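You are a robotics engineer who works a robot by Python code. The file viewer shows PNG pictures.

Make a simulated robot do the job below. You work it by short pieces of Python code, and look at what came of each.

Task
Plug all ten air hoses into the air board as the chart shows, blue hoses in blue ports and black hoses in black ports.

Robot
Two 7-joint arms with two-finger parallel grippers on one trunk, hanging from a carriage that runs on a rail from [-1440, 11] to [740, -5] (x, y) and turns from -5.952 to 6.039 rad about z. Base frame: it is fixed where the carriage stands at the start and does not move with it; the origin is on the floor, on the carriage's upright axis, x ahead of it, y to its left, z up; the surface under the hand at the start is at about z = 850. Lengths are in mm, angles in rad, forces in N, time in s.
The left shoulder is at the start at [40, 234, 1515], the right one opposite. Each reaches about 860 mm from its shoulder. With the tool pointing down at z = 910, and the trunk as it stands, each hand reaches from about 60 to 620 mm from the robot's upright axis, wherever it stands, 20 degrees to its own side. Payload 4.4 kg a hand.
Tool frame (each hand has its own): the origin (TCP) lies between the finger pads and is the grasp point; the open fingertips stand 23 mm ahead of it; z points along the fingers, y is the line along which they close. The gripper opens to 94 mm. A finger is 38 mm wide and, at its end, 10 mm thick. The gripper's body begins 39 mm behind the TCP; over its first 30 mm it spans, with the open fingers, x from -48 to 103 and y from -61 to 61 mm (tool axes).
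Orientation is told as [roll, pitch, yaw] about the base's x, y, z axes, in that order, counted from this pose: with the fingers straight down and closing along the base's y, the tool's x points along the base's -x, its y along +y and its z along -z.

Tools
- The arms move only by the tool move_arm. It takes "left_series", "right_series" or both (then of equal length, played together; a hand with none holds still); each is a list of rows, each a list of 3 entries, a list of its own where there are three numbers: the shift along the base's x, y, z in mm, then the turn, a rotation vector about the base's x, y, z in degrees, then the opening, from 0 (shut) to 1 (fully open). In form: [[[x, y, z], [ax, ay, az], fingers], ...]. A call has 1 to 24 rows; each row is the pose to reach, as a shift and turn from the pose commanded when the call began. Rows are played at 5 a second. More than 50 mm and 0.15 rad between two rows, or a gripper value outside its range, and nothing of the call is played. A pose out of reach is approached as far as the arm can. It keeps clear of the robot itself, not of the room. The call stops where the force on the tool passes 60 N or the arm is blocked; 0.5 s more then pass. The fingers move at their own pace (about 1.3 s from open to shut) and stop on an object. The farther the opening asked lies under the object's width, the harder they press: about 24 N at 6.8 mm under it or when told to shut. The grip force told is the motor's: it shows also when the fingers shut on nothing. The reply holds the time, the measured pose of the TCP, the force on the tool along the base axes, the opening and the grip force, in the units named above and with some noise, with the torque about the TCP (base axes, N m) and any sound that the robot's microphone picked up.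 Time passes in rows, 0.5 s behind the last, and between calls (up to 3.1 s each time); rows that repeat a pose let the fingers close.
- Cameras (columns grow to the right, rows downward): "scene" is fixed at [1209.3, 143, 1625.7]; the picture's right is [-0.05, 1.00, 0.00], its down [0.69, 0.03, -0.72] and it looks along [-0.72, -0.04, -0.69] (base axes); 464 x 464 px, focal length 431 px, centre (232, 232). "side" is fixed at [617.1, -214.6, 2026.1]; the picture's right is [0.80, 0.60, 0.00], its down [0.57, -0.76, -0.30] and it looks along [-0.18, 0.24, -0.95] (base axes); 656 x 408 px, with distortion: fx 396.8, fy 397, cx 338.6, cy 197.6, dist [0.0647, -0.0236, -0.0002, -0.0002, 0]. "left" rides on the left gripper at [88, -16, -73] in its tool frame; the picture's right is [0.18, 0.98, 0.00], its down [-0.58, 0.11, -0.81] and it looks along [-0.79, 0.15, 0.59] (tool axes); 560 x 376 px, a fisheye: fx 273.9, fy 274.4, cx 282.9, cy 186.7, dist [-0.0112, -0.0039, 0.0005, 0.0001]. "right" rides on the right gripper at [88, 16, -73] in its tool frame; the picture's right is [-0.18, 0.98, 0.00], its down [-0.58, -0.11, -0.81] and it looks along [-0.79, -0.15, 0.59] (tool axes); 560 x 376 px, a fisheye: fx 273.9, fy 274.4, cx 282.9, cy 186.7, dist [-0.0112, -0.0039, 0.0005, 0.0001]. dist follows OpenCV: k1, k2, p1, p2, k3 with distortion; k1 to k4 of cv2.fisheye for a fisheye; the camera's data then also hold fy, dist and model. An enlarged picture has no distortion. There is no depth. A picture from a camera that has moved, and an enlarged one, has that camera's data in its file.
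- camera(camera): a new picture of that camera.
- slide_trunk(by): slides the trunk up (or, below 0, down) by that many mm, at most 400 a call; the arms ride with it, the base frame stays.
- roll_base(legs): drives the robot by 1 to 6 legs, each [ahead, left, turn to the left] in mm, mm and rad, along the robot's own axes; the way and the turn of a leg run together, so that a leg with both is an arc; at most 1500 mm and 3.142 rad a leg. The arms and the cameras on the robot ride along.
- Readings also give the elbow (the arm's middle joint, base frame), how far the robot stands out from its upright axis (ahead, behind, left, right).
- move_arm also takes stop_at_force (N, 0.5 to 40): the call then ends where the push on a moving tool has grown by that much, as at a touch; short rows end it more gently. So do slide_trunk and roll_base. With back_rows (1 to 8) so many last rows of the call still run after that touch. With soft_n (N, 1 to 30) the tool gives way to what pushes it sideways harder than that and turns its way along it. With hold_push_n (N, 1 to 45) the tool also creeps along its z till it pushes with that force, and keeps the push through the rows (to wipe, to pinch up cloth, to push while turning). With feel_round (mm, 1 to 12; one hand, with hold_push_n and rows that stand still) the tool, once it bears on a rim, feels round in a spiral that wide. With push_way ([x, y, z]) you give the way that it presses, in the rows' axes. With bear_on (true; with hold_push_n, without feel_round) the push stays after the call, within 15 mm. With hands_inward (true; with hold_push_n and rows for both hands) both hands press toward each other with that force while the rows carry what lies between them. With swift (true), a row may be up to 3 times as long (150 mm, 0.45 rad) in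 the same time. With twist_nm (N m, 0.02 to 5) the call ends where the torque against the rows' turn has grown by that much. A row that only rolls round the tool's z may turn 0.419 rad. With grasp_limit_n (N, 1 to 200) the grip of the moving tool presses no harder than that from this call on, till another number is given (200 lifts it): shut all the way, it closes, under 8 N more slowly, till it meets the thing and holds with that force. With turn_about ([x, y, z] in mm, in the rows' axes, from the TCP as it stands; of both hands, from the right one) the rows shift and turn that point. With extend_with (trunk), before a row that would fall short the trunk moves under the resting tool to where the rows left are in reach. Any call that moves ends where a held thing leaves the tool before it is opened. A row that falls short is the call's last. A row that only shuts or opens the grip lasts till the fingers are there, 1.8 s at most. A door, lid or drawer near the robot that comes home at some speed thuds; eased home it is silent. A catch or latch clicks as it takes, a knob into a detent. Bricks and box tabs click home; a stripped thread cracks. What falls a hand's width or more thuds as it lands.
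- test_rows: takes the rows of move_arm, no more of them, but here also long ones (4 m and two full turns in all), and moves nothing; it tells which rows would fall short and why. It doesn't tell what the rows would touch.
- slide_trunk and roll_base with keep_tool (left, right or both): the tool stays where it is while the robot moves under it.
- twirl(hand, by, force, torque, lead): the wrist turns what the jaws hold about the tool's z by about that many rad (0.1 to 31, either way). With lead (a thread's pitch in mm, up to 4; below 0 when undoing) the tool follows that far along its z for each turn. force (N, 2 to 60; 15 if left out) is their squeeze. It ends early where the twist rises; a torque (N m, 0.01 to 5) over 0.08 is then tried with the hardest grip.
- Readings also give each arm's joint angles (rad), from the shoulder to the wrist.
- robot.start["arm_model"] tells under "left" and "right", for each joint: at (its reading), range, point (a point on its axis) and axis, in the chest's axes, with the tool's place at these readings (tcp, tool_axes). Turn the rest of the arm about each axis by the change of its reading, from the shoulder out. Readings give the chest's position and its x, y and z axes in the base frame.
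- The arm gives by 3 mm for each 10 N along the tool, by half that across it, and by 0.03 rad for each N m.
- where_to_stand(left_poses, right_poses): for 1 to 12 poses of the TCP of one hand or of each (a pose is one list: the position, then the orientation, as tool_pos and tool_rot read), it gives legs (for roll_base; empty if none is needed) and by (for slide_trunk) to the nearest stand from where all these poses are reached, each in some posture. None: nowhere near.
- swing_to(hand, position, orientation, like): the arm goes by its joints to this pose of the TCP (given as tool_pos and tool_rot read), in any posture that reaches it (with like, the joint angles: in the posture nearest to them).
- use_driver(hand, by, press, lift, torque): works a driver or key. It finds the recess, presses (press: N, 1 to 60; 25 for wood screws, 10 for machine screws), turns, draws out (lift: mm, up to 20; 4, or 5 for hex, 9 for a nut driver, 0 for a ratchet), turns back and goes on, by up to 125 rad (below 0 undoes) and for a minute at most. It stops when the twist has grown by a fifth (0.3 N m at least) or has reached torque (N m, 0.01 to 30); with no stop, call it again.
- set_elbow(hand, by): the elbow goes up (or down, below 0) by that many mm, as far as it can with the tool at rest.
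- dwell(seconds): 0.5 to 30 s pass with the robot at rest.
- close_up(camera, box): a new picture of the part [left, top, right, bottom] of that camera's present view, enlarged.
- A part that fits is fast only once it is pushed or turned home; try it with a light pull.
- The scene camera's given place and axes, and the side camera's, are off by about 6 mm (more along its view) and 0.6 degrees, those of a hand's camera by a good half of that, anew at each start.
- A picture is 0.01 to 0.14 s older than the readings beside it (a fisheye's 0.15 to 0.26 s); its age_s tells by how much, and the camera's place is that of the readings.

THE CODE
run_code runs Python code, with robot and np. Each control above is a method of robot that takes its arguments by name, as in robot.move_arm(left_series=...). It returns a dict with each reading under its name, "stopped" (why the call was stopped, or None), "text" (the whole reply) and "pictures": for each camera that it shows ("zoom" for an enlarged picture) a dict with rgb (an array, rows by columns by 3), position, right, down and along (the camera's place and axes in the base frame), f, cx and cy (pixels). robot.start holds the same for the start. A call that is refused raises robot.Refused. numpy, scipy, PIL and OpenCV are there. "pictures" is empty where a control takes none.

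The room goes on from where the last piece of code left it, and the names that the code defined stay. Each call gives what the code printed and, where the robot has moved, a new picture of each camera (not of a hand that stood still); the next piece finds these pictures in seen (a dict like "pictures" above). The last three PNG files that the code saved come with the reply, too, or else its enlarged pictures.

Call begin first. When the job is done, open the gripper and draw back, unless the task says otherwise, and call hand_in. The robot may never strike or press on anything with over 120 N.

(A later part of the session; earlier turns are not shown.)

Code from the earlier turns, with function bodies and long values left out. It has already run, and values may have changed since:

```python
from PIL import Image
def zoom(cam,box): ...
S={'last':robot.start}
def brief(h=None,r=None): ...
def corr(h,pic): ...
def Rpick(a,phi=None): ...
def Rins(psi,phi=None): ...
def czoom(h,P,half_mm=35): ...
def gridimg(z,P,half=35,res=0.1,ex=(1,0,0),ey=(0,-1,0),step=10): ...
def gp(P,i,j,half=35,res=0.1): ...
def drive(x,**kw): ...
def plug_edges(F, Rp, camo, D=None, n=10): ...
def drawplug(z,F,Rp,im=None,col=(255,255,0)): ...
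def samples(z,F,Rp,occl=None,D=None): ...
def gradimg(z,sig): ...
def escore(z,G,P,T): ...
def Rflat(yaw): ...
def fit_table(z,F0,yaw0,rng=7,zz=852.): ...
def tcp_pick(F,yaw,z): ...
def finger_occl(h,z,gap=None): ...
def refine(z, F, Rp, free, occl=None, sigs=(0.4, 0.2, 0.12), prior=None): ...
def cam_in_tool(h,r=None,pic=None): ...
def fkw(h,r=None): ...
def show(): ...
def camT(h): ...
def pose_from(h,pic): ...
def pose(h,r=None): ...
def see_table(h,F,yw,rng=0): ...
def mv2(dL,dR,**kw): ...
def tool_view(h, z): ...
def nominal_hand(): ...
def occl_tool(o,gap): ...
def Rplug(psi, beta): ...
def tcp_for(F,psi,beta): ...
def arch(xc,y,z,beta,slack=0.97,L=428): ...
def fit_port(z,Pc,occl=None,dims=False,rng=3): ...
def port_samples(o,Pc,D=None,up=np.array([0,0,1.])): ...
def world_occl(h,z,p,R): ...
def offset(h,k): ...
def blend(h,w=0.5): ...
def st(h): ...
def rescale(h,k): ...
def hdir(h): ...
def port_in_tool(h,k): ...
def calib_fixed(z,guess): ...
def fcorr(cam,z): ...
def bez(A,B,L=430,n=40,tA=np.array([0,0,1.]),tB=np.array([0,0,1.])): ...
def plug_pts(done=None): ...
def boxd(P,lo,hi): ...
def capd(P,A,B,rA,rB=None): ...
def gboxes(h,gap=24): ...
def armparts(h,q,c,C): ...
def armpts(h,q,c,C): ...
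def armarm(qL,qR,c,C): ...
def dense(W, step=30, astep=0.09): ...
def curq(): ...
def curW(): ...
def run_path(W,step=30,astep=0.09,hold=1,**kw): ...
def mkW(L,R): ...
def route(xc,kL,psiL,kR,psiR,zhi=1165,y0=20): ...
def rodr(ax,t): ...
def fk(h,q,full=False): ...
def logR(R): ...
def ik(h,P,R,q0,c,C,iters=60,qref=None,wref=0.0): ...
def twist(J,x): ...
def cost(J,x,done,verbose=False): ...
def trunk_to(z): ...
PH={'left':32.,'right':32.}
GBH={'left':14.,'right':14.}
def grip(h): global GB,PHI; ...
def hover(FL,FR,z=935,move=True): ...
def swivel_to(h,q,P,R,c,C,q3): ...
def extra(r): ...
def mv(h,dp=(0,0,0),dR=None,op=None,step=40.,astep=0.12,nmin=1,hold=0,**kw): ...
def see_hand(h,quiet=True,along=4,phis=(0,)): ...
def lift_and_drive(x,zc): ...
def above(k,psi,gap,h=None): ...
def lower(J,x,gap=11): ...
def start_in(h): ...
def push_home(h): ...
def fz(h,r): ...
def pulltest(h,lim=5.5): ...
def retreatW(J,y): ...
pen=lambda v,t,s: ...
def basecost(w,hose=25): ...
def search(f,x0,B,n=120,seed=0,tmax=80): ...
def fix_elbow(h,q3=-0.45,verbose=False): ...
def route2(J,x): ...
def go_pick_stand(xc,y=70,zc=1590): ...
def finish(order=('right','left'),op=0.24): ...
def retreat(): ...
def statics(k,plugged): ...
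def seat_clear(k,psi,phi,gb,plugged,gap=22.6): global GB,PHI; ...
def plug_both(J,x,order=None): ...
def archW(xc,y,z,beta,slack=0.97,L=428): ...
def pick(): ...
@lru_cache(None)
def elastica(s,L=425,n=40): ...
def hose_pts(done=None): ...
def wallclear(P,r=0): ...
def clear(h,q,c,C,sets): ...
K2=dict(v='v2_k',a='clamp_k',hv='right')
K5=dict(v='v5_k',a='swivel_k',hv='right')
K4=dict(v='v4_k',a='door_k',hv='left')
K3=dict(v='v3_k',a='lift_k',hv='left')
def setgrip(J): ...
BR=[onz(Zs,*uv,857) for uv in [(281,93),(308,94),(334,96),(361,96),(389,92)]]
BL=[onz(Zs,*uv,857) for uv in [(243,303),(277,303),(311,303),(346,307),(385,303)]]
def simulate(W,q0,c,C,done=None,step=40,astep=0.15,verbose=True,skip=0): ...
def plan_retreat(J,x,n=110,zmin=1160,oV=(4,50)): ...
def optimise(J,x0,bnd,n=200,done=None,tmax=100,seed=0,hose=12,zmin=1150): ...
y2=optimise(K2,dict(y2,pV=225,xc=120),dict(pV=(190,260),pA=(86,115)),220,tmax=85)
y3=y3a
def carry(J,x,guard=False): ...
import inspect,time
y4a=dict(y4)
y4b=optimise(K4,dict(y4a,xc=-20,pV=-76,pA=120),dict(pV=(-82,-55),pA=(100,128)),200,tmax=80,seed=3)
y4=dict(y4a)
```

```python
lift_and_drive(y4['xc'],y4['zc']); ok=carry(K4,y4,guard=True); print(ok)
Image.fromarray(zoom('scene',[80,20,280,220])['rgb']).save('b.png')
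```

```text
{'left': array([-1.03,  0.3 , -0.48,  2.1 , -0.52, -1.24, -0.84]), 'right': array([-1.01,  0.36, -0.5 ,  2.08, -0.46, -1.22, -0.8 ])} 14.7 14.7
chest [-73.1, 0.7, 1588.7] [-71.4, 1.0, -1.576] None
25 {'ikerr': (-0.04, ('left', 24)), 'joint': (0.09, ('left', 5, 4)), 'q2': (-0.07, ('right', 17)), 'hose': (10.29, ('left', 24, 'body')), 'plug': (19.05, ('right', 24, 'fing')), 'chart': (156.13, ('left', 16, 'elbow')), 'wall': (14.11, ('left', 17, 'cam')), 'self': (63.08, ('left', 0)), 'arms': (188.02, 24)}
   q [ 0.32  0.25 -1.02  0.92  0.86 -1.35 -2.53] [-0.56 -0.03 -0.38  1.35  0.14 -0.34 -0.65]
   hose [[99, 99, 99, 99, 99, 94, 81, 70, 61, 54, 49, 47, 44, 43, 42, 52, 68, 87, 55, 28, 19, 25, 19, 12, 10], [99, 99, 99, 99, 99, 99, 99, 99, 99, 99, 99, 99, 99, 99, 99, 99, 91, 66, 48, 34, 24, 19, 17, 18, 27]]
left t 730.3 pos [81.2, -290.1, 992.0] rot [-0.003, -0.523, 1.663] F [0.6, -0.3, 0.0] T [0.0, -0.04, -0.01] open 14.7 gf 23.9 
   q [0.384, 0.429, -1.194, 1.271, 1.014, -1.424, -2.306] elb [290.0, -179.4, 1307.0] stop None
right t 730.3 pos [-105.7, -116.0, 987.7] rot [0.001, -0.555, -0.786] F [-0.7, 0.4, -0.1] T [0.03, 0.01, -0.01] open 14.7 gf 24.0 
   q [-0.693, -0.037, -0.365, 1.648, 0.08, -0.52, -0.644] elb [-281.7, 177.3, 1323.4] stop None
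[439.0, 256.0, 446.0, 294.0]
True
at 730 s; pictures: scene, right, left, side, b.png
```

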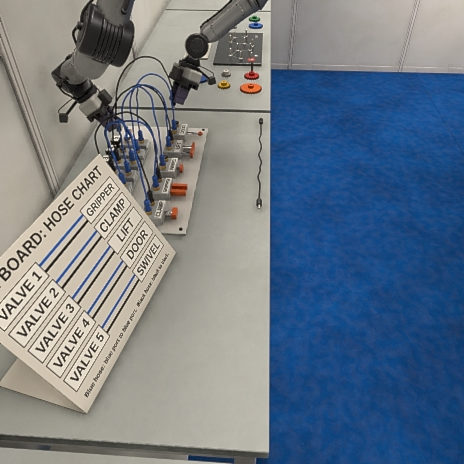

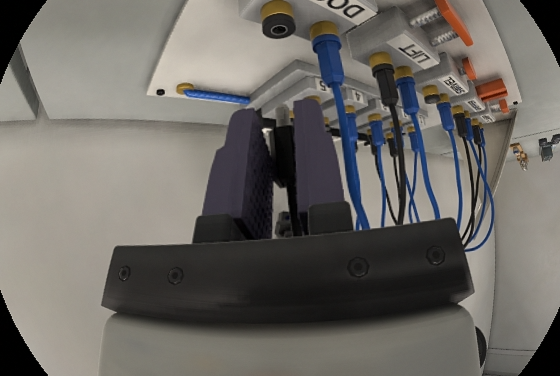

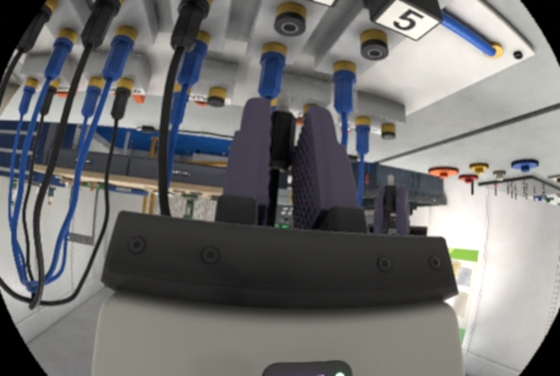

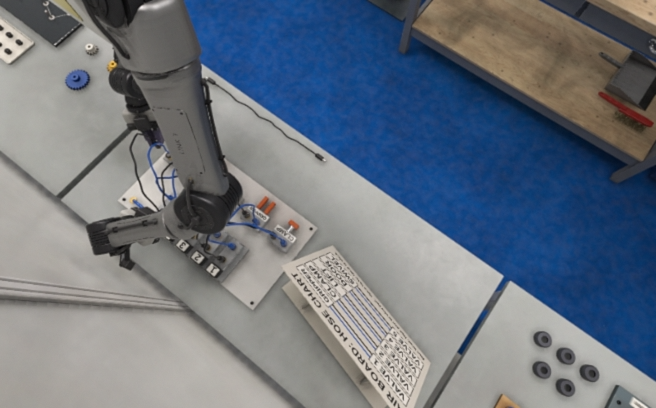

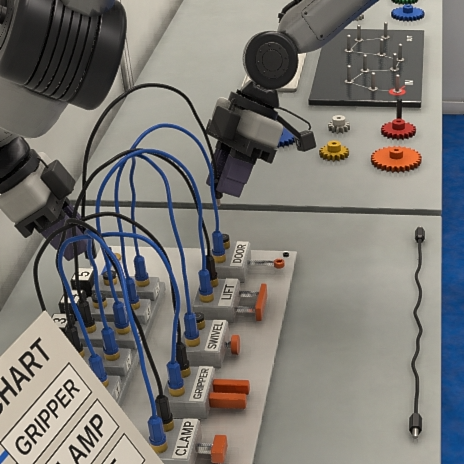

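```python
ok=plug_both(K4,y4); print(ok)
```

```text
left along 30.4 u -22.4 lat 1.08 phi 31.2 roll -1.4 score 0.79
right along 23.3 u -19.2 lat -0.09 phi 32.1 roll 2.8 score 0.68
left v4_k port seen [ 0.71 -0.4  -0.04] 0.79 tip->port h 0.06 lat 1.69 z -13.72 lean [0.22 0.06]
left v4_k port seen [ 0.07 -0.02  0.38] 0.79 tip->port h 0.53 lat 0.65 z -2.19 lean [0.11 0.12]
left v4_k port seen [ 0.92 -0.83  0.03] 0.79 tip->port h -0.28 lat 0.42 z -2.51 lean [0.12 0.11]
  stop: stopped in row 12 (left hand): the force on the tool changed
z 941.6 F h 0.1 lat -0.3 z -1.5 T [-0.05, 0.02, 0.0] open 14.7
left v4_k port seen [-0.02  0.19 -1.23] 0.83 tip->port h 0.54 lat 0.24 z 5.92 lean [0.09 0.1 ]
right door_k port seen [ 0.68  2.51 -0.45] 0.82 tip->port h 1.98 lat -3.45 z -11.83 lean [-0.13 -0.46]
right door_k port seen [-1.25  2.24 -1.55] 0.83 tip->port h 0.12 lat 0.49 z -3.92 lean [-0.12 -0.34]
  stop: stopped in row 12 (right hand): the force on the tool change
z 935.2 F h -0.0 lat -0.3 z -0.3 T [0.04, -0.03, 0.04] open 14.7
right door_k port seen [ 1.28  2.53 -1.3 ] 0.71 tip->port h -0.84 lat -0.37 z 5.11 lean [ 0.19 -0.38]
depths [np.float64(5.920280223473128), np.float64(5.110887975037144)]
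  >> heard: snap
  stop: stopped in row 15 (left hand): the force on the tool changed
z 934.3 F h -0.4 lat 0.3 z -0.5 T [0.0, -0.03, 0.01] open 14.7
left v4_k snap True
left pull -8.45 rise 0.3 cmd 2
   repress 12.44 rest [-1.2, 0.6, 1.8]
  >> heard: snap
  stop: stopped in row 17 (right hand): the force on the tool change
z 927.1 F h -2.7 lat -1.8 z -0.6 T [0.02, -0.08, 0.02] open 14.7
right door_k snap True
right pull -9.58 rise -0.7 cmd 3.2
   repress 12.91 rest [2.5, -0.8, 0.5]
left t 756.7 pos [81.4, -293.3, 933.8] rot [-0.002, -0.526, 1.652] F [-0.6, 0.2, 0.1] T [0.02, -0.01, -0.02] open 22.8 gf 0.2 
   q [0.387, 0.3, -1.201, 0.949, 1.009, -1.3, -2.473] elb [242.8, -188.2, 1292.2] stop None
right t 756.7 pos [-105.0, -113.8, 926.5] rot [-0.007, -0.567, -0.778] F [0.7, -1.1, 0.3] T [-0.01, -0.03, -0.01] open 22.8 gf 0.1 
   q [-0.574, -0.021, -0.393, 1.37, 0.126, -0.335, -0.634] elb [-289.9, 140.2, 1299.7] stop None
ok True
True
at 757 s; pictures: scene, right, left, side, b.png, a.png
```

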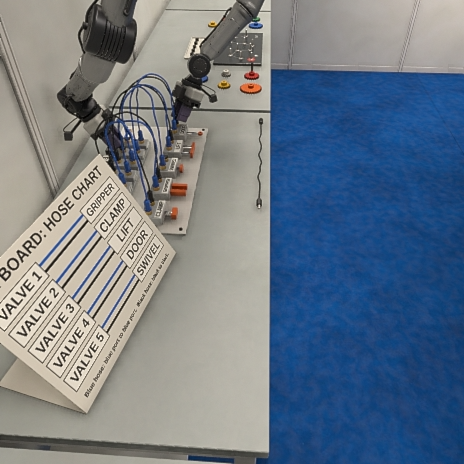

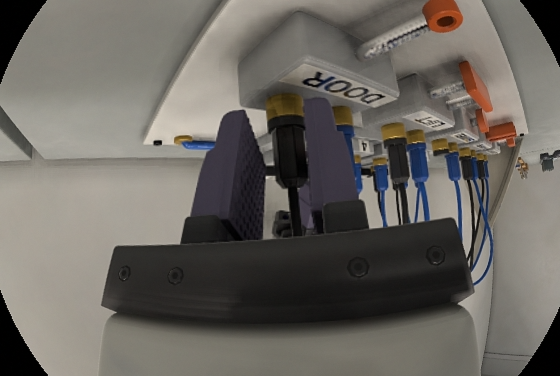

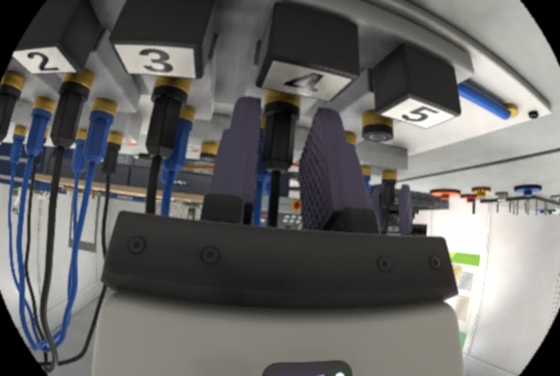

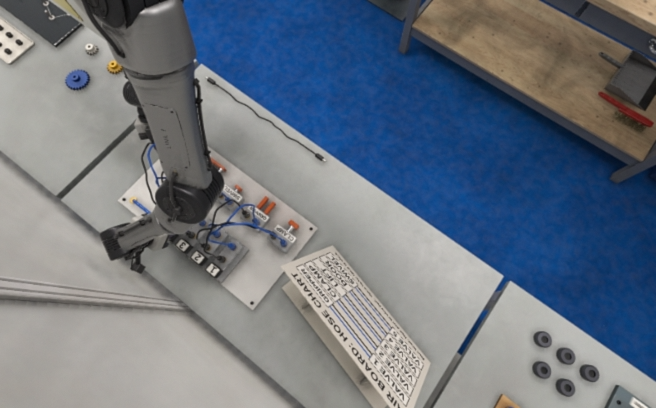

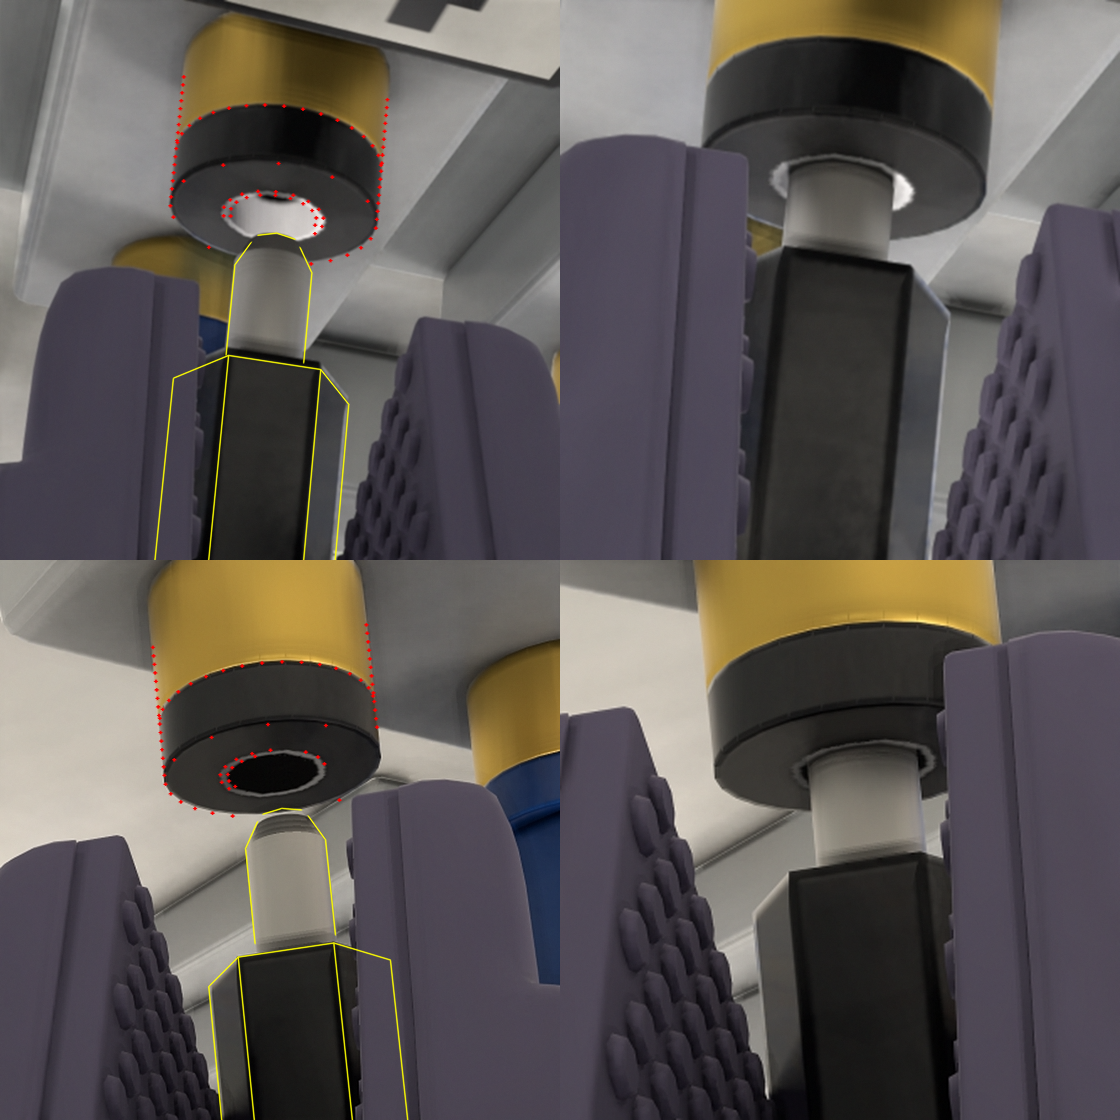

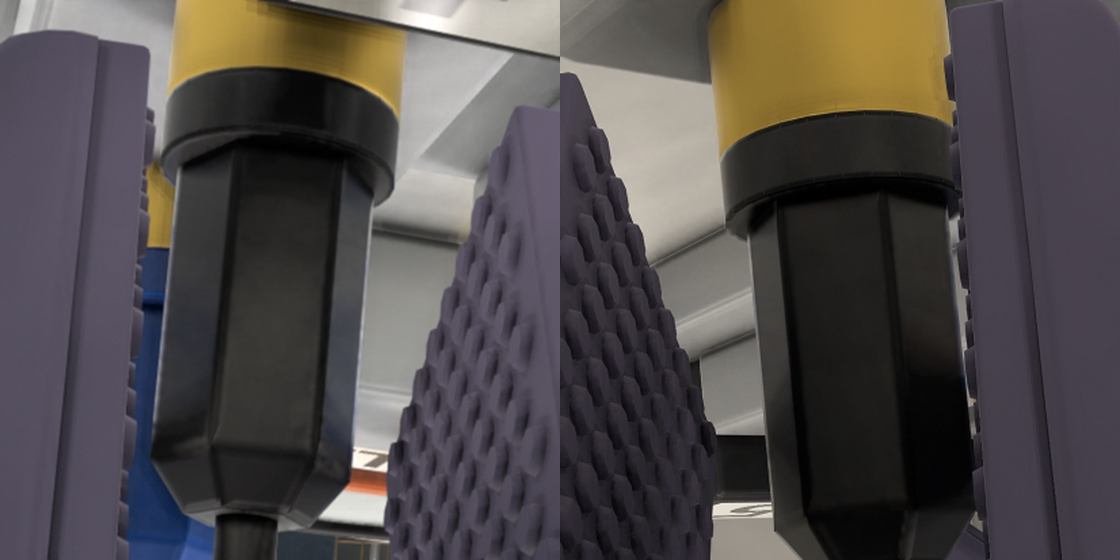

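```python
print(plan_retreat(K4,y4,n=130,oV=(0,4)))
```

```text
{'oV': 0.0, 'oA': 41.2, 'zV': 1160.0, 'zA': 1066.4, 'half': 230.0, 'y1': -4.5, 'mx': 46.5, 'mid': 0.6, 'beta': 87.2} cost 2.89
24 {'ikerr': (-0.5, ('right', 19)), 'joint': (0.12, ('left', 17, 4)), 'q2': (0.0, ('right', 0)), 'chart': (150.97, ('left', 14, 'cam')), 'wall': (15.61, ('left', 2, 'cam')), 'self': (46.19, ('left', 23)), 'arms': (203.55, 0), 'hose': (1.58, ('left', 2, 'fing')), 'plug': (63.09, ('left', 2, 'fing'))}
   q [-0.83  0.58 -0.79  2.07 -0.41 -1.34 -0.49] [-1.02  0.35 -0.48  2.07 -0.47 -1.19 -0.8 ]
   hose [[-2, -3, 1, 8, 18, 34, 61, 90, 77, 66, 59, 59, 71, 77, 77, 88, 99, 99, 99, 99, 99, 99, 99, 99], [7, 22, 40, 44, 49, 56, 64, 73, 89, 99, 99, 99, 99, 99, 99, 99, 99, 99, 99, 99, 99, 99, 99, 99]]
True
at 757 s; pictures: none, as the robot has not moved
```

```python
print(retreat())
setgrip(K5); GBH[K5['hv']]=20.; print(GBH,PH)
t0=time.time()
y5=optimise(K5,dict(y2,xc=0,pV=215,pA=90),dict(pV=(190,250),pA=(86,115)),200,tmax=70)
print(y5,time.time()-t0)
```

```text
left t 767.2 pos [135.4, 47.6, 1069.7] rot [-0.002, 0.224, 3.14] F [-0.1, 0.4, -0.1] T [0.0, 0.03, 0.02] open 22.8 gf 0.1 
   q [-0.81, 0.586, -0.803, 2.061, -0.396, -1.339, -0.485] elb [350.2, 178.3, 1391.1] stop None
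right t 767.2 pos [-283.8, 52.4, 1069.9] rot [-0.002, 0.231, -0.002] F [0.6, -0.1, 0.5] T [-0.03, 0.01, 0.02] open 22.8 gf 0.2 
   q [-1.016, 0.354, -0.494, 2.054, -0.476, -1.192, -0.784] elb [-423.2, 248.6, 1417.4] stop None
True
{'left': 14.0, 'right': 20.0} {'left': 32.0, 'right': 30.0}
{'xc': -93.5, 'zc': 1628.8, 'half': 141.2, 'y1': -60.0, 'zV': 1150.0, 'zA': 1098.9, 'pV': 210.2, 'pA': 86.0, 'mid': 0.4, 'midA': 0.5, 'mx': -15.9, 'my': -25.0, 'oA': 14.4} cost 5.31
twist 6
22 {'ikerr': (-0.17, ('right', 21)), 'joint': (0.08, ('left', 14, 1)), 'q2': (-0.16, ('right', 21)), 'hose': (7.92, ('left', 17, 'fing')), 'plug': (11.79, ('left', 21, 'fing')), 'chart': (254.99, ('left', 5, 'cam')), 'wall': (68.25, ('right', 14, 'wrist')), 'self': (46.09, ('right', 12)), 'arms': (131.07, 21)}
   q [-0.68 -0.06  0.04  1.43  0.27 -0.2  -0.4 ] [ 0.22 -0.16 -0.81  0.7   0.7  -0.94 -1.68]
   hose [[99, 99, 99, 96, 78, 56, 49, 39, 32, 31, 31, 31, 33, 37, 39, 21, 8, 7, 10, 12, 11, 11], [99, 99, 99, 99, 99, 99, 99, 99, 99, 99, 99, 93, 85, 81, 84, 54, 27, 27, 21, 18, 19, 23]]
{'xc': -93.47106564114144, 'zc': 1628.8495551044416, 'half': 141.21441926264038, 'y1': -60.0, 'zV': 1150.0, 'zA': 1098.924901936011, 'pV': 210.15822118186085, 'pA': 86.0, 'mid': 0.44213634675863694, 'midA': 0.49019921536285815, 'mx': -15.901588633401257, 'my': -25.0, 'oA': 14.44880016665621} 49.19450879096985
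at 767 s; pictures: scene, right, left, side, a.png, b.png
```

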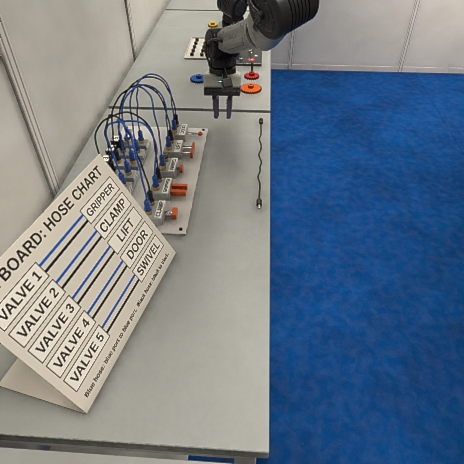

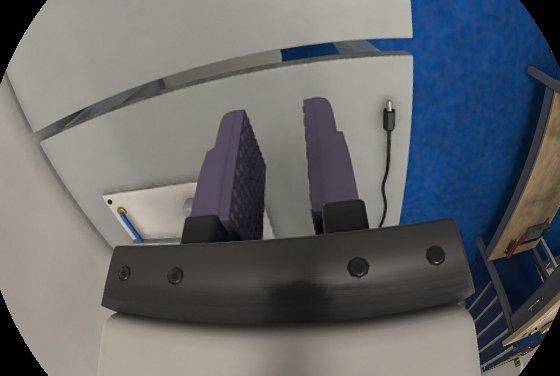

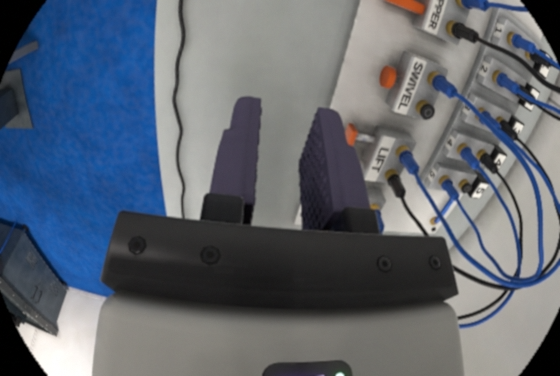

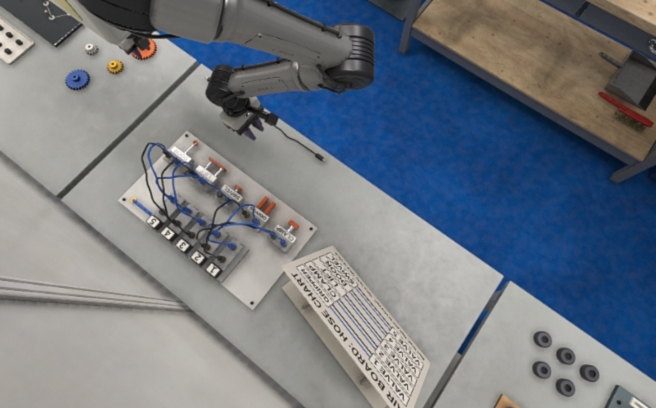

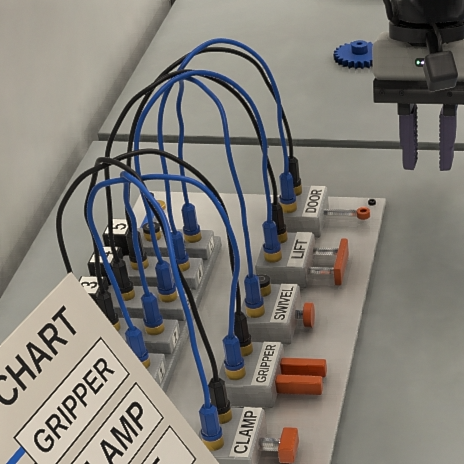

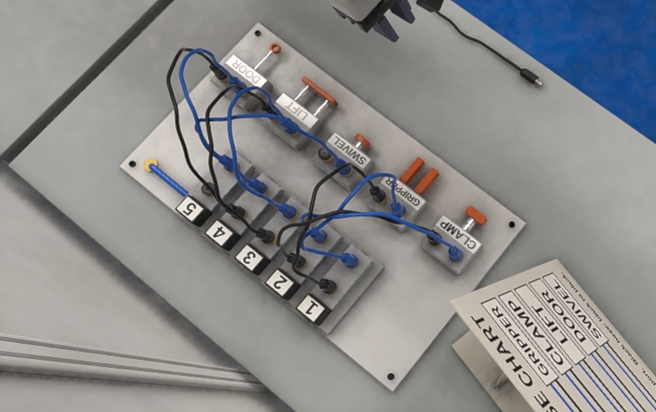

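```python
y5a=dict(y5)
y5b=optimise(K5,dict(y5a,xc=-50,pV=220,zc=1615),dict(pV=(200,250),pA=(86,115)),260,tmax=85,seed=5)
print(y5b)
```

```text
{'xc': -80.7, 'zc': 1630.0, 'half': 140.0, 'y1': -19.8, 'zV': 1150.0, 'zA': 1047.1, 'pV': 217.3, 'pA': 86.1, 'mid': 0.3, 'midA': 0.1, 'mx': 5.1, 'my': -25.0, 'oA': 41.2} cost 6.04
twist 13
24 {'ikerr': (-0.48, ('left', 21)), 'joint': (0.1, ('right', 5, 4)), 'q2': (-0.18, ('left', 16)), 'hose': (11.65, ('left', 22, 'fing')), 'plug': (11.79, ('left', 23, 'fing')), 'chart': (216.42, ('left', 9, 'cam')), 'wall': (57.63, ('right', 16, 'wrist')), 'self': (47.1, ('right', 12)), 'arms': (133.62, 21)}
   q [-0.68 -0.11  0.06  1.42  0.3  -0.2  -0.47] [ 0.25 -0.17 -0.81  0.67  0.72 -0.99 -1.81]
   hose [[99, 99, 99, 91, 71, 61, 51, 43, 36, 31, 38, 44, 41, 37, 35, 37, 41, 29, 19, 13, 12, 12, 11, 11], [99, 99, 99, 99, 99, 99, 99, 99, 99, 99, 94, 87, 82, 79, 78, 80, 86, 55, 29, 29, 23, 20, 21, 25]]
{'xc': -80.73954107336955, 'zc': 1630.0, 'half': 139.9515396822855, 'y1': -19.84827271217656, 'zV': 1150.0, 'zA': 1047.1138320579837, 'pV': 217.34330294930098, 'pA': 86.14573783193738, 'mid': 0.27732064435125436, 'midA': 0.10877940214843082, 'mx': 5.120673269874818, 'my': -25.0, 'oA': 41.15449763405674}
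at 767 s; pictures: none, as the robot has not moved
```

```python
y5=dict(y5a)
print(GBH,PH)
go_pick_stand(42); hover(BL[4]+[17,1,0],BR[4]+[-1,3,0],z=940); print(S['pick']); brief()
```

```text
{'left': 14.0, 'right': 20.0} {'left': 32.0, 'right': 30.0}
left elbow by 29.6 -> [-0.997, 0.375, -0.515, 2.063, -0.456, -1.211, -0.775]
6 {'ikerr': (-0.02, ('right', 1)), 'joint': (0.16, ('right', 0, 1)), 'q2': (0.06, ('right', 5)), 'hose': (139.32, ('left', 0, 'body')), 'plug': (178.54, ('left', 5, 'body')), 'chart': (313.42, ('left', 5, 'fing')), 'wall': (340.69, ('left', 5, 'upper')), 'self': (23.47, ('right', 5)), 'arms': (90.13, 5)}
   q [-0.83  0.09 -0.52  1.54 -1.12 -1.62 -0.56] [-0.83  0.06 -0.49  1.51 -1.17 -1.62 -0.56]
   hose [[99, 99, 99, 99, 99, 99], [99, 99, 99, 99, 99, 99]]
chest [42.8, -0.7, 1591.1] [42.7, -1.7, -1.568] None
left plug [280.29 157.07 856.  ] 0.3 0.64
right plug [-200.95  155.81  856.  ] 179.5 0.63
{'left': (array([280.29, 157.07, 856.  ]), np.float64(0.005151027271642673)), 'right': (array([-200.95,  155.81,  856.  ]), np.float64(3.1332604639664847))}
left t 774.1 pos [248.4, 156.7, 942.7] rot [0.006, 1.013, -3.136] F [0.5, 0.0, 0.6] T [-0.02, -0.03, 0.02] open 37.6 gf 0.0 
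   q [-0.808, 0.003, -0.557, 1.168, -1.175, -1.538, -0.255] elb [263.3, 212.4, 1313.5] stop None
right t 774.1 pos [-163.1, 157.0, 939.8] rot [-0.005, 1.049, -0.002] F [0.4, -0.6, 0.3] T [-0.01, -0.03, 0.0] open 38.0 gf 0.1 
   q [-0.798, -0.026, -0.524, 1.121, -1.215, -1.545, -0.243] elb [-166.6, 208.1, 1309.7] stop None
at 774 s; pictures: scene, right, left, side, a.png
```

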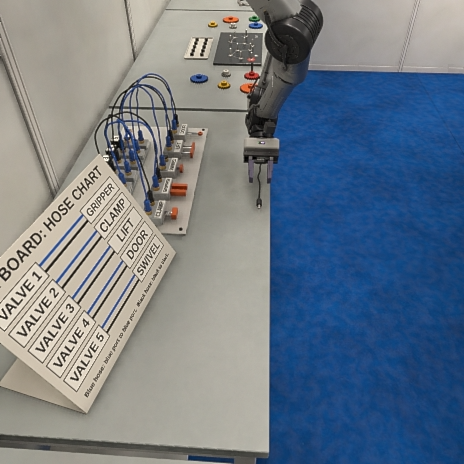

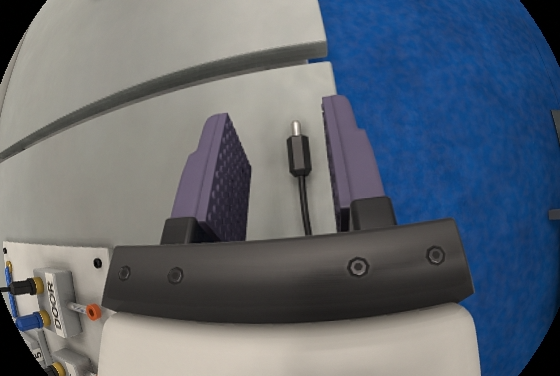

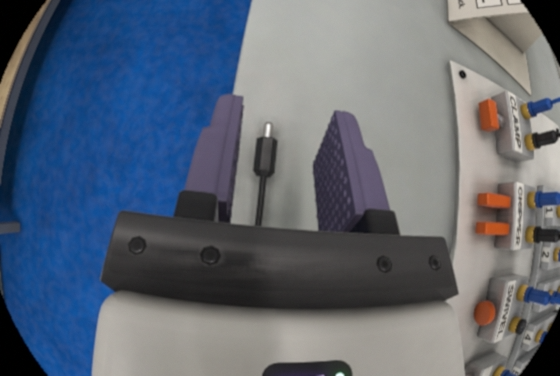

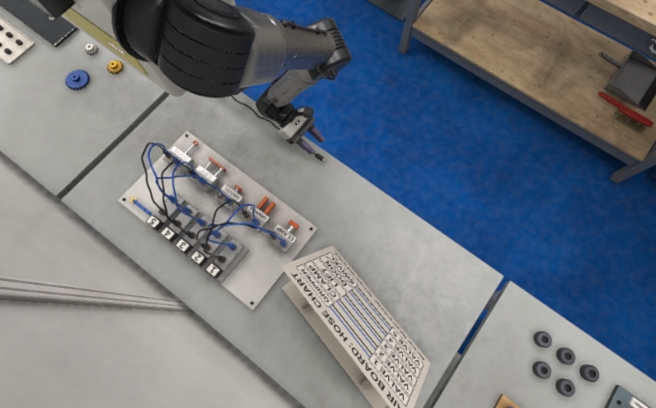

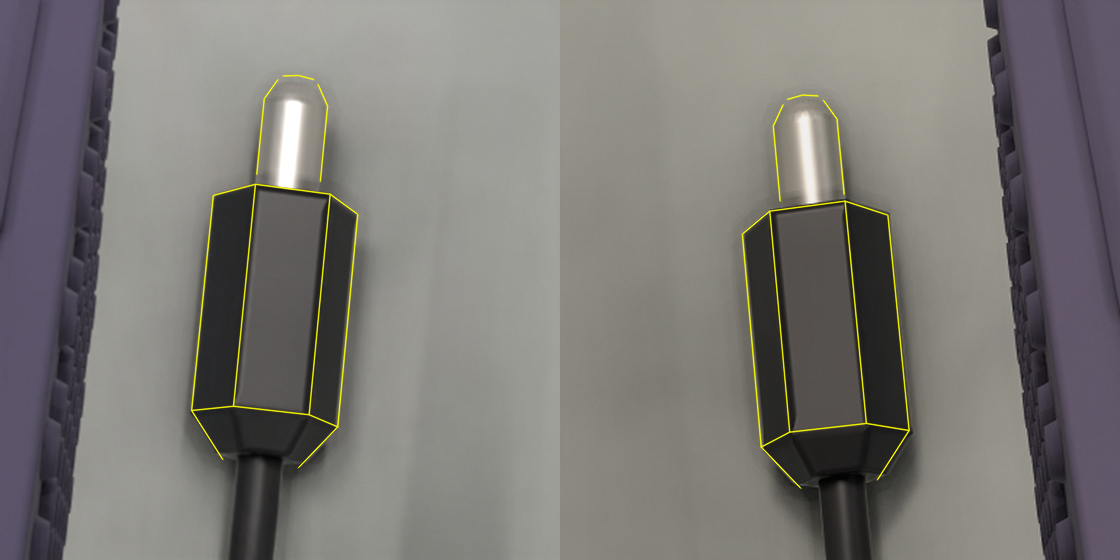

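```python
pick(); brief()
```

```text
left plug [281.62 158.15 856.  ] -0.3 0.63
right plug [-199.27  157.48  856.  ] 179.6 0.63
left plug [280.34 155.36 856.  ] 0.6 0.68
right plug [-199.8   156.44  856.  ] 179.7 0.63
  stop: stopped in row 5 (left hand): the force on the tool changed 
left plug [281.11 156.45 856.  ] -0.3 0.66
   err [-1.07 -0.03]
z 877.8 F h 0.3 lat -0.2 z 0.4 T [0.02, 0.0, 0.04] open 24.3
  stop: stopped in row 8 (right hand): the force on the tool changed
right plug [-199.65  155.57  856.  ] 179.6 0.64
   err [ 0.37 -0.67]
z 877.8 F h -0.3 lat 0.6 z 0.2 T [-0.03, 0.03, -0.04] open 24.8
14.6 14.6
left along 22.7 u -22.2 lat 0.55 phi 30.3 roll 1.7 score 0.67
right along 30.0 u -20.4 lat -0.36 phi 30.4 roll 2.7 score 0.75
14.6 14.6
left t 785.4 pos [256.1, 157.1, 903.5] rot [-0.001, 1.01, -3.138] F [0.1, -0.6, 0.6] T [-0.01, -0.02, 0.02] open 14.6 gf 23.7 
   q [-0.703, -0.026, -0.541, 0.948, -1.157, -1.468, -0.162] elb [251.2, 180.9, 1289.8] stop None
right t 785.4 pos [-168.7, 156.2, 903.2] rot [-0.002, 1.048, -0.006] F [0.0, 0.1, 0.2] T [-0.02, -0.02, -0.01] open 14.6 gf 24.1 
   q [-0.684, -0.058, -0.508, 0.89, -1.196, -1.482, -0.141] elb [-156.0, 173.5, 1284.4] stop None
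at 785 s; pictures: scene, right, left, side, a.png
```

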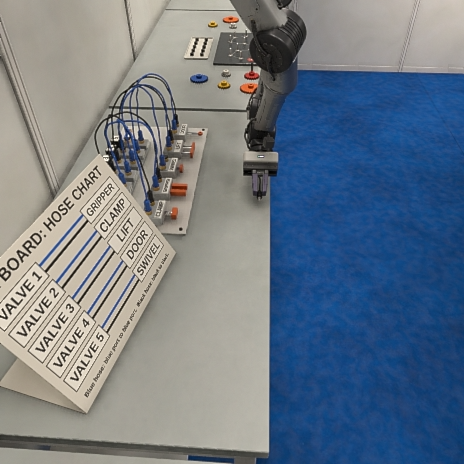

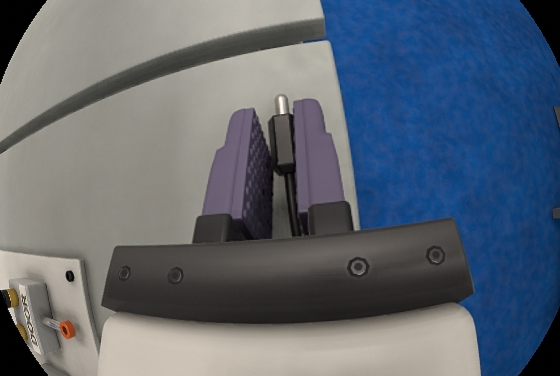

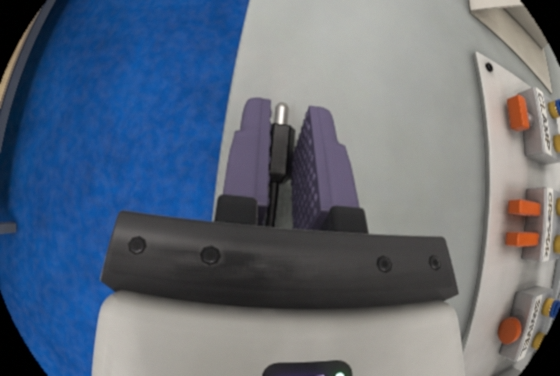

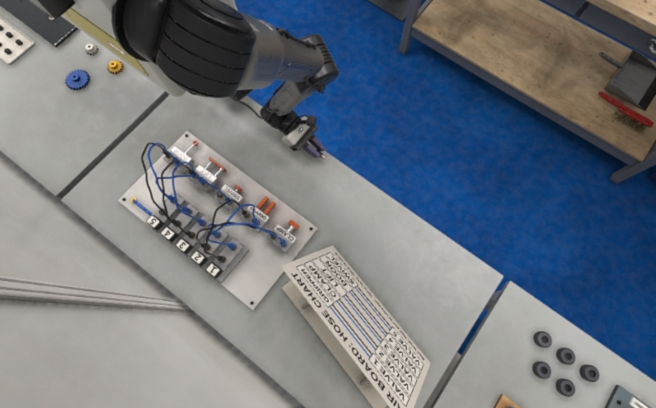

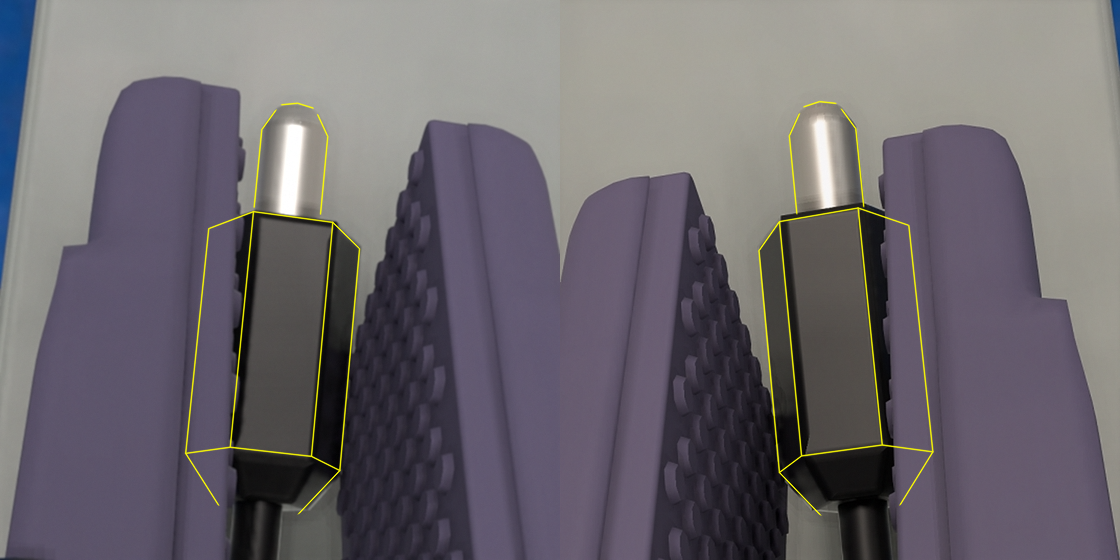

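```python
lift_and_drive(y5['xc'],y5['zc']); ok=carry(K5,y5,guard=True); print(ok)
Image.fromarray(zoom('scene',[80,20,280,220])['rgb']).save('b.png')
```

```text
{'left': array([-1.  ,  0.36, -0.51,  2.07, -0.46, -1.22, -0.78]), 'right': array([-1.02,  0.31, -0.5 ,  2.07, -0.53, -1.24, -0.81])} 14.6 14.6
chest [-93.1, 1.8, 1591.3] [-96.0, -2.0, -1.574] None
24 {'ikerr': (-0.15, ('right', 23)), 'joint': (0.08, ('right', 5, 4)), 'q2': (-0.16, ('right', 23)), 'hose': (7.92, ('left', 19, 'fing')), 'plug': (11.79, ('left', 23, 'fing')), 'chart': (255.62, ('left', 5, 'cam')), 'wall': (68.19, ('right', 16, 'wrist')), 'self': (45.27, ('right', 13)), 'arms': (131.07, 23)}
   q [-0.69 -0.05  0.03  1.44  0.23 -0.21 -0.34] [ 0.23 -0.16 -0.82  0.72  0.71 -0.94 -1.68]
   hose [[99, 99, 99, 96, 78, 56, 50, 43, 36, 32, 31, 31, 31, 32, 34, 37, 39, 21, 8, 7, 10, 12, 11, 11], [99, 99, 99, 99, 99, 99, 99, 99, 99, 99, 99, 99, 97, 89, 83, 81, 84, 54, 27, 27, 21, 18, 19, 23]]
left t 813.5 pos [118.9, -111.7, 988.7] rot [0.0, -0.56, -1.644] F [-0.2, 1.1, -0.8] T [0.02, 0.01, -0.01] open 14.6 gf 24.4 
   q [-0.815, -0.096, 0.051, 1.73, 0.197, -0.367, -0.351] elb [107.9, 210.2, 1349.1] stop None
right t 813.5 pos [1.4, -280.9, 993.8] rot [0.004, -0.522, 0.522] F [-0.3, 0.1, 0.2] T [0.04, 0.0, 0.0] open 14.6 gf 24.1 
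   q [0.157, -0.04, -0.867, 1.131, 0.644, -1.155, -1.459] elb [-287.9, -120.4, 1262.9] stop None
[384.0, 285.0, 297.0, 301.0]
True
at 813 s; pictures: scene, right, left, side, b.png
```

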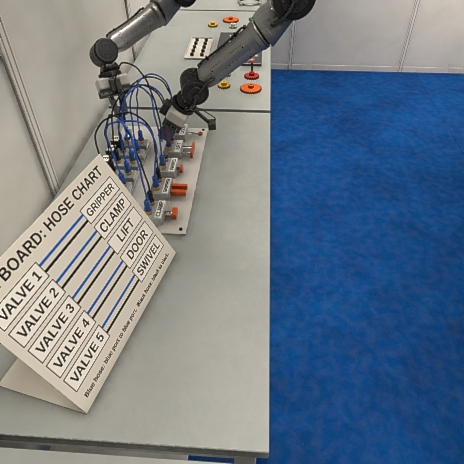

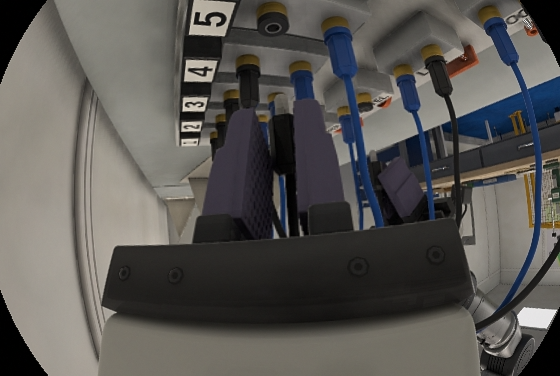

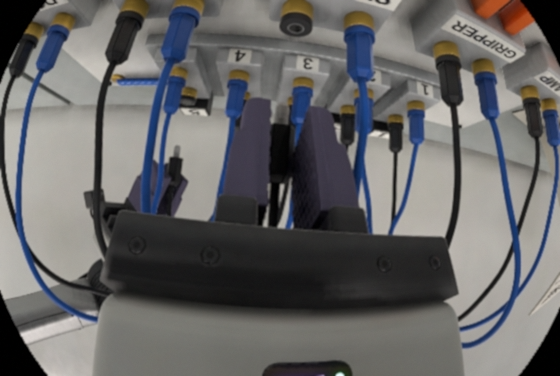

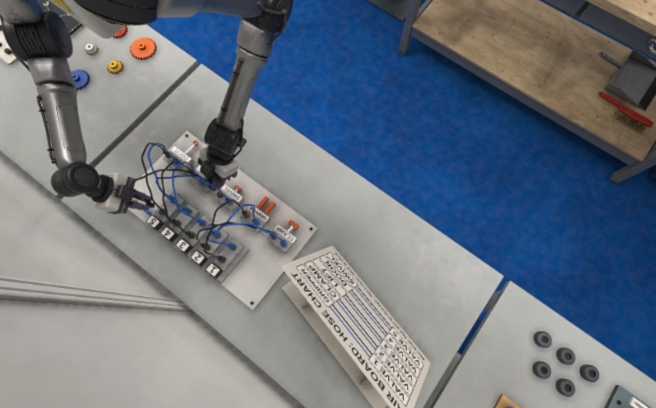

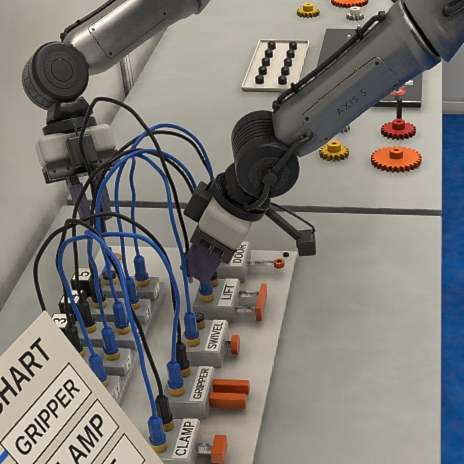

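```python
ok=plug_both(K5,y5); print(ok)
```

```text
left along 22.9 u -22.7 lat 1.02 phi 31.0 roll -1.5 score 0.64
right along 29.9 u -19.9 lat -0.19 phi 29.4 roll 2.3 score 0.72
right v5_k port seen [ 0.57 -0.86 -0.28] 0.75 tip->port h -1.73 lat 1.24 z -14.24 lean [ 0.49 -0.31]
right v5_k port seen [ 0.94 -1.18  0.06] 0.78 tip->port h 1.18 lat -0.55 z -2.90 lean [ 0.3 -0.3]
right v5_k port seen [ 0.78 -0.4   0.33] 0.78 tip->port h 0.76 lat -0.51 z -2.94 lean [ 0.34 -0.29]
right v5_k port seen [ 0.33 -0.88 -1.68] 0.78 tip->port h 0.13 lat 0.04 z -2.59 lean [ 0.34 -0.34]
  stop: stopped in row 12 (right hand): the force on the tool change
z 940.7 F h 0.2 lat 2.0 z -2.0 T [-0.07, 0.03, -0.02] open 14.6
right v5_k port seen [ 0.06 -0.17 -0.65] 0.79 tip->port h 0.41 lat 0.03 z 6.21 lean [ 0.23 -0.39]
left swivel_k port seen [ 1.77 -0.38  0.77] 0.77 tip->port h -0.39 lat 1.07 z -14.38 lean [-0.01 -0.23]
left swivel_k port seen [0.46 1.17 0.32] 0.77 tip->port h -0.05 lat 0.17 z -2.98 lean [-0.01 -0.04]
  stop: stopped in row 11 (left hand): the force on the tool changed
z 934.6 F h -0.5 lat 0.3 z -2.9 T [0.06, -0.03, 0.03] open 14.6
left swivel_k port seen [2.16 0.82 0.7 ] 0.78 tip->port h 0.51 lat 0.45 z 5.58 lean [0.05 0.05]
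depths [np.float64(6.208327000001873), np.float64(5.580801466267303)]
  >> heard: snap
  stop: stopped in row 16 (right hand): the force on the tool change
z 933.6 F h -0.8 lat -1.1 z -0.6 T [0.04, -0.01, -0.01] open 14.6
right v5_k snap True
right pull -6.46 rise 0.4 cmd 2
   repress 13.88 rest [1.1, -1.0, 3.0]
  >> heard: snap
  stop: stopped in row 15 (left hand): the force on the tool changed
z 926.8 F h -0.1 lat 1.3 z -0.7 T [-0.02, 0.05, -0.02] open 14.6
left swivel_k snap True
left pull -7.27 rise 1.0 cmd 3.2
   repress 12.41 rest [-1.3, 2.3, 1.3]
left t 839.9 pos [121.9, -109.4, 925.8] rot [-0.003, -0.558, -1.634] F [-0.9, 1.0, -0.3] T [-0.03, 0.04, -0.01] open 22.7 gf 0.1 
   q [-0.698, -0.052, 0.028, 1.459, 0.229, -0.211, -0.335] elb [121.1, 174.6, 1321.5] stop None
right t 839.9 pos [2.5, -279.4, 933.6] rot [-0.016, -0.53, 0.53] F [0.4, -0.4, 0.1] T [0.02, 0.0, -0.01] open 22.5 gf 0.0 
   q [0.216, -0.136, -0.845, 0.761, 0.726, -0.939, -1.658] elb [-253.3, -139.0, 1271.4] stop None
ok True
True
at 840 s; pictures: scene, right, left, side, b.png, a.png
```

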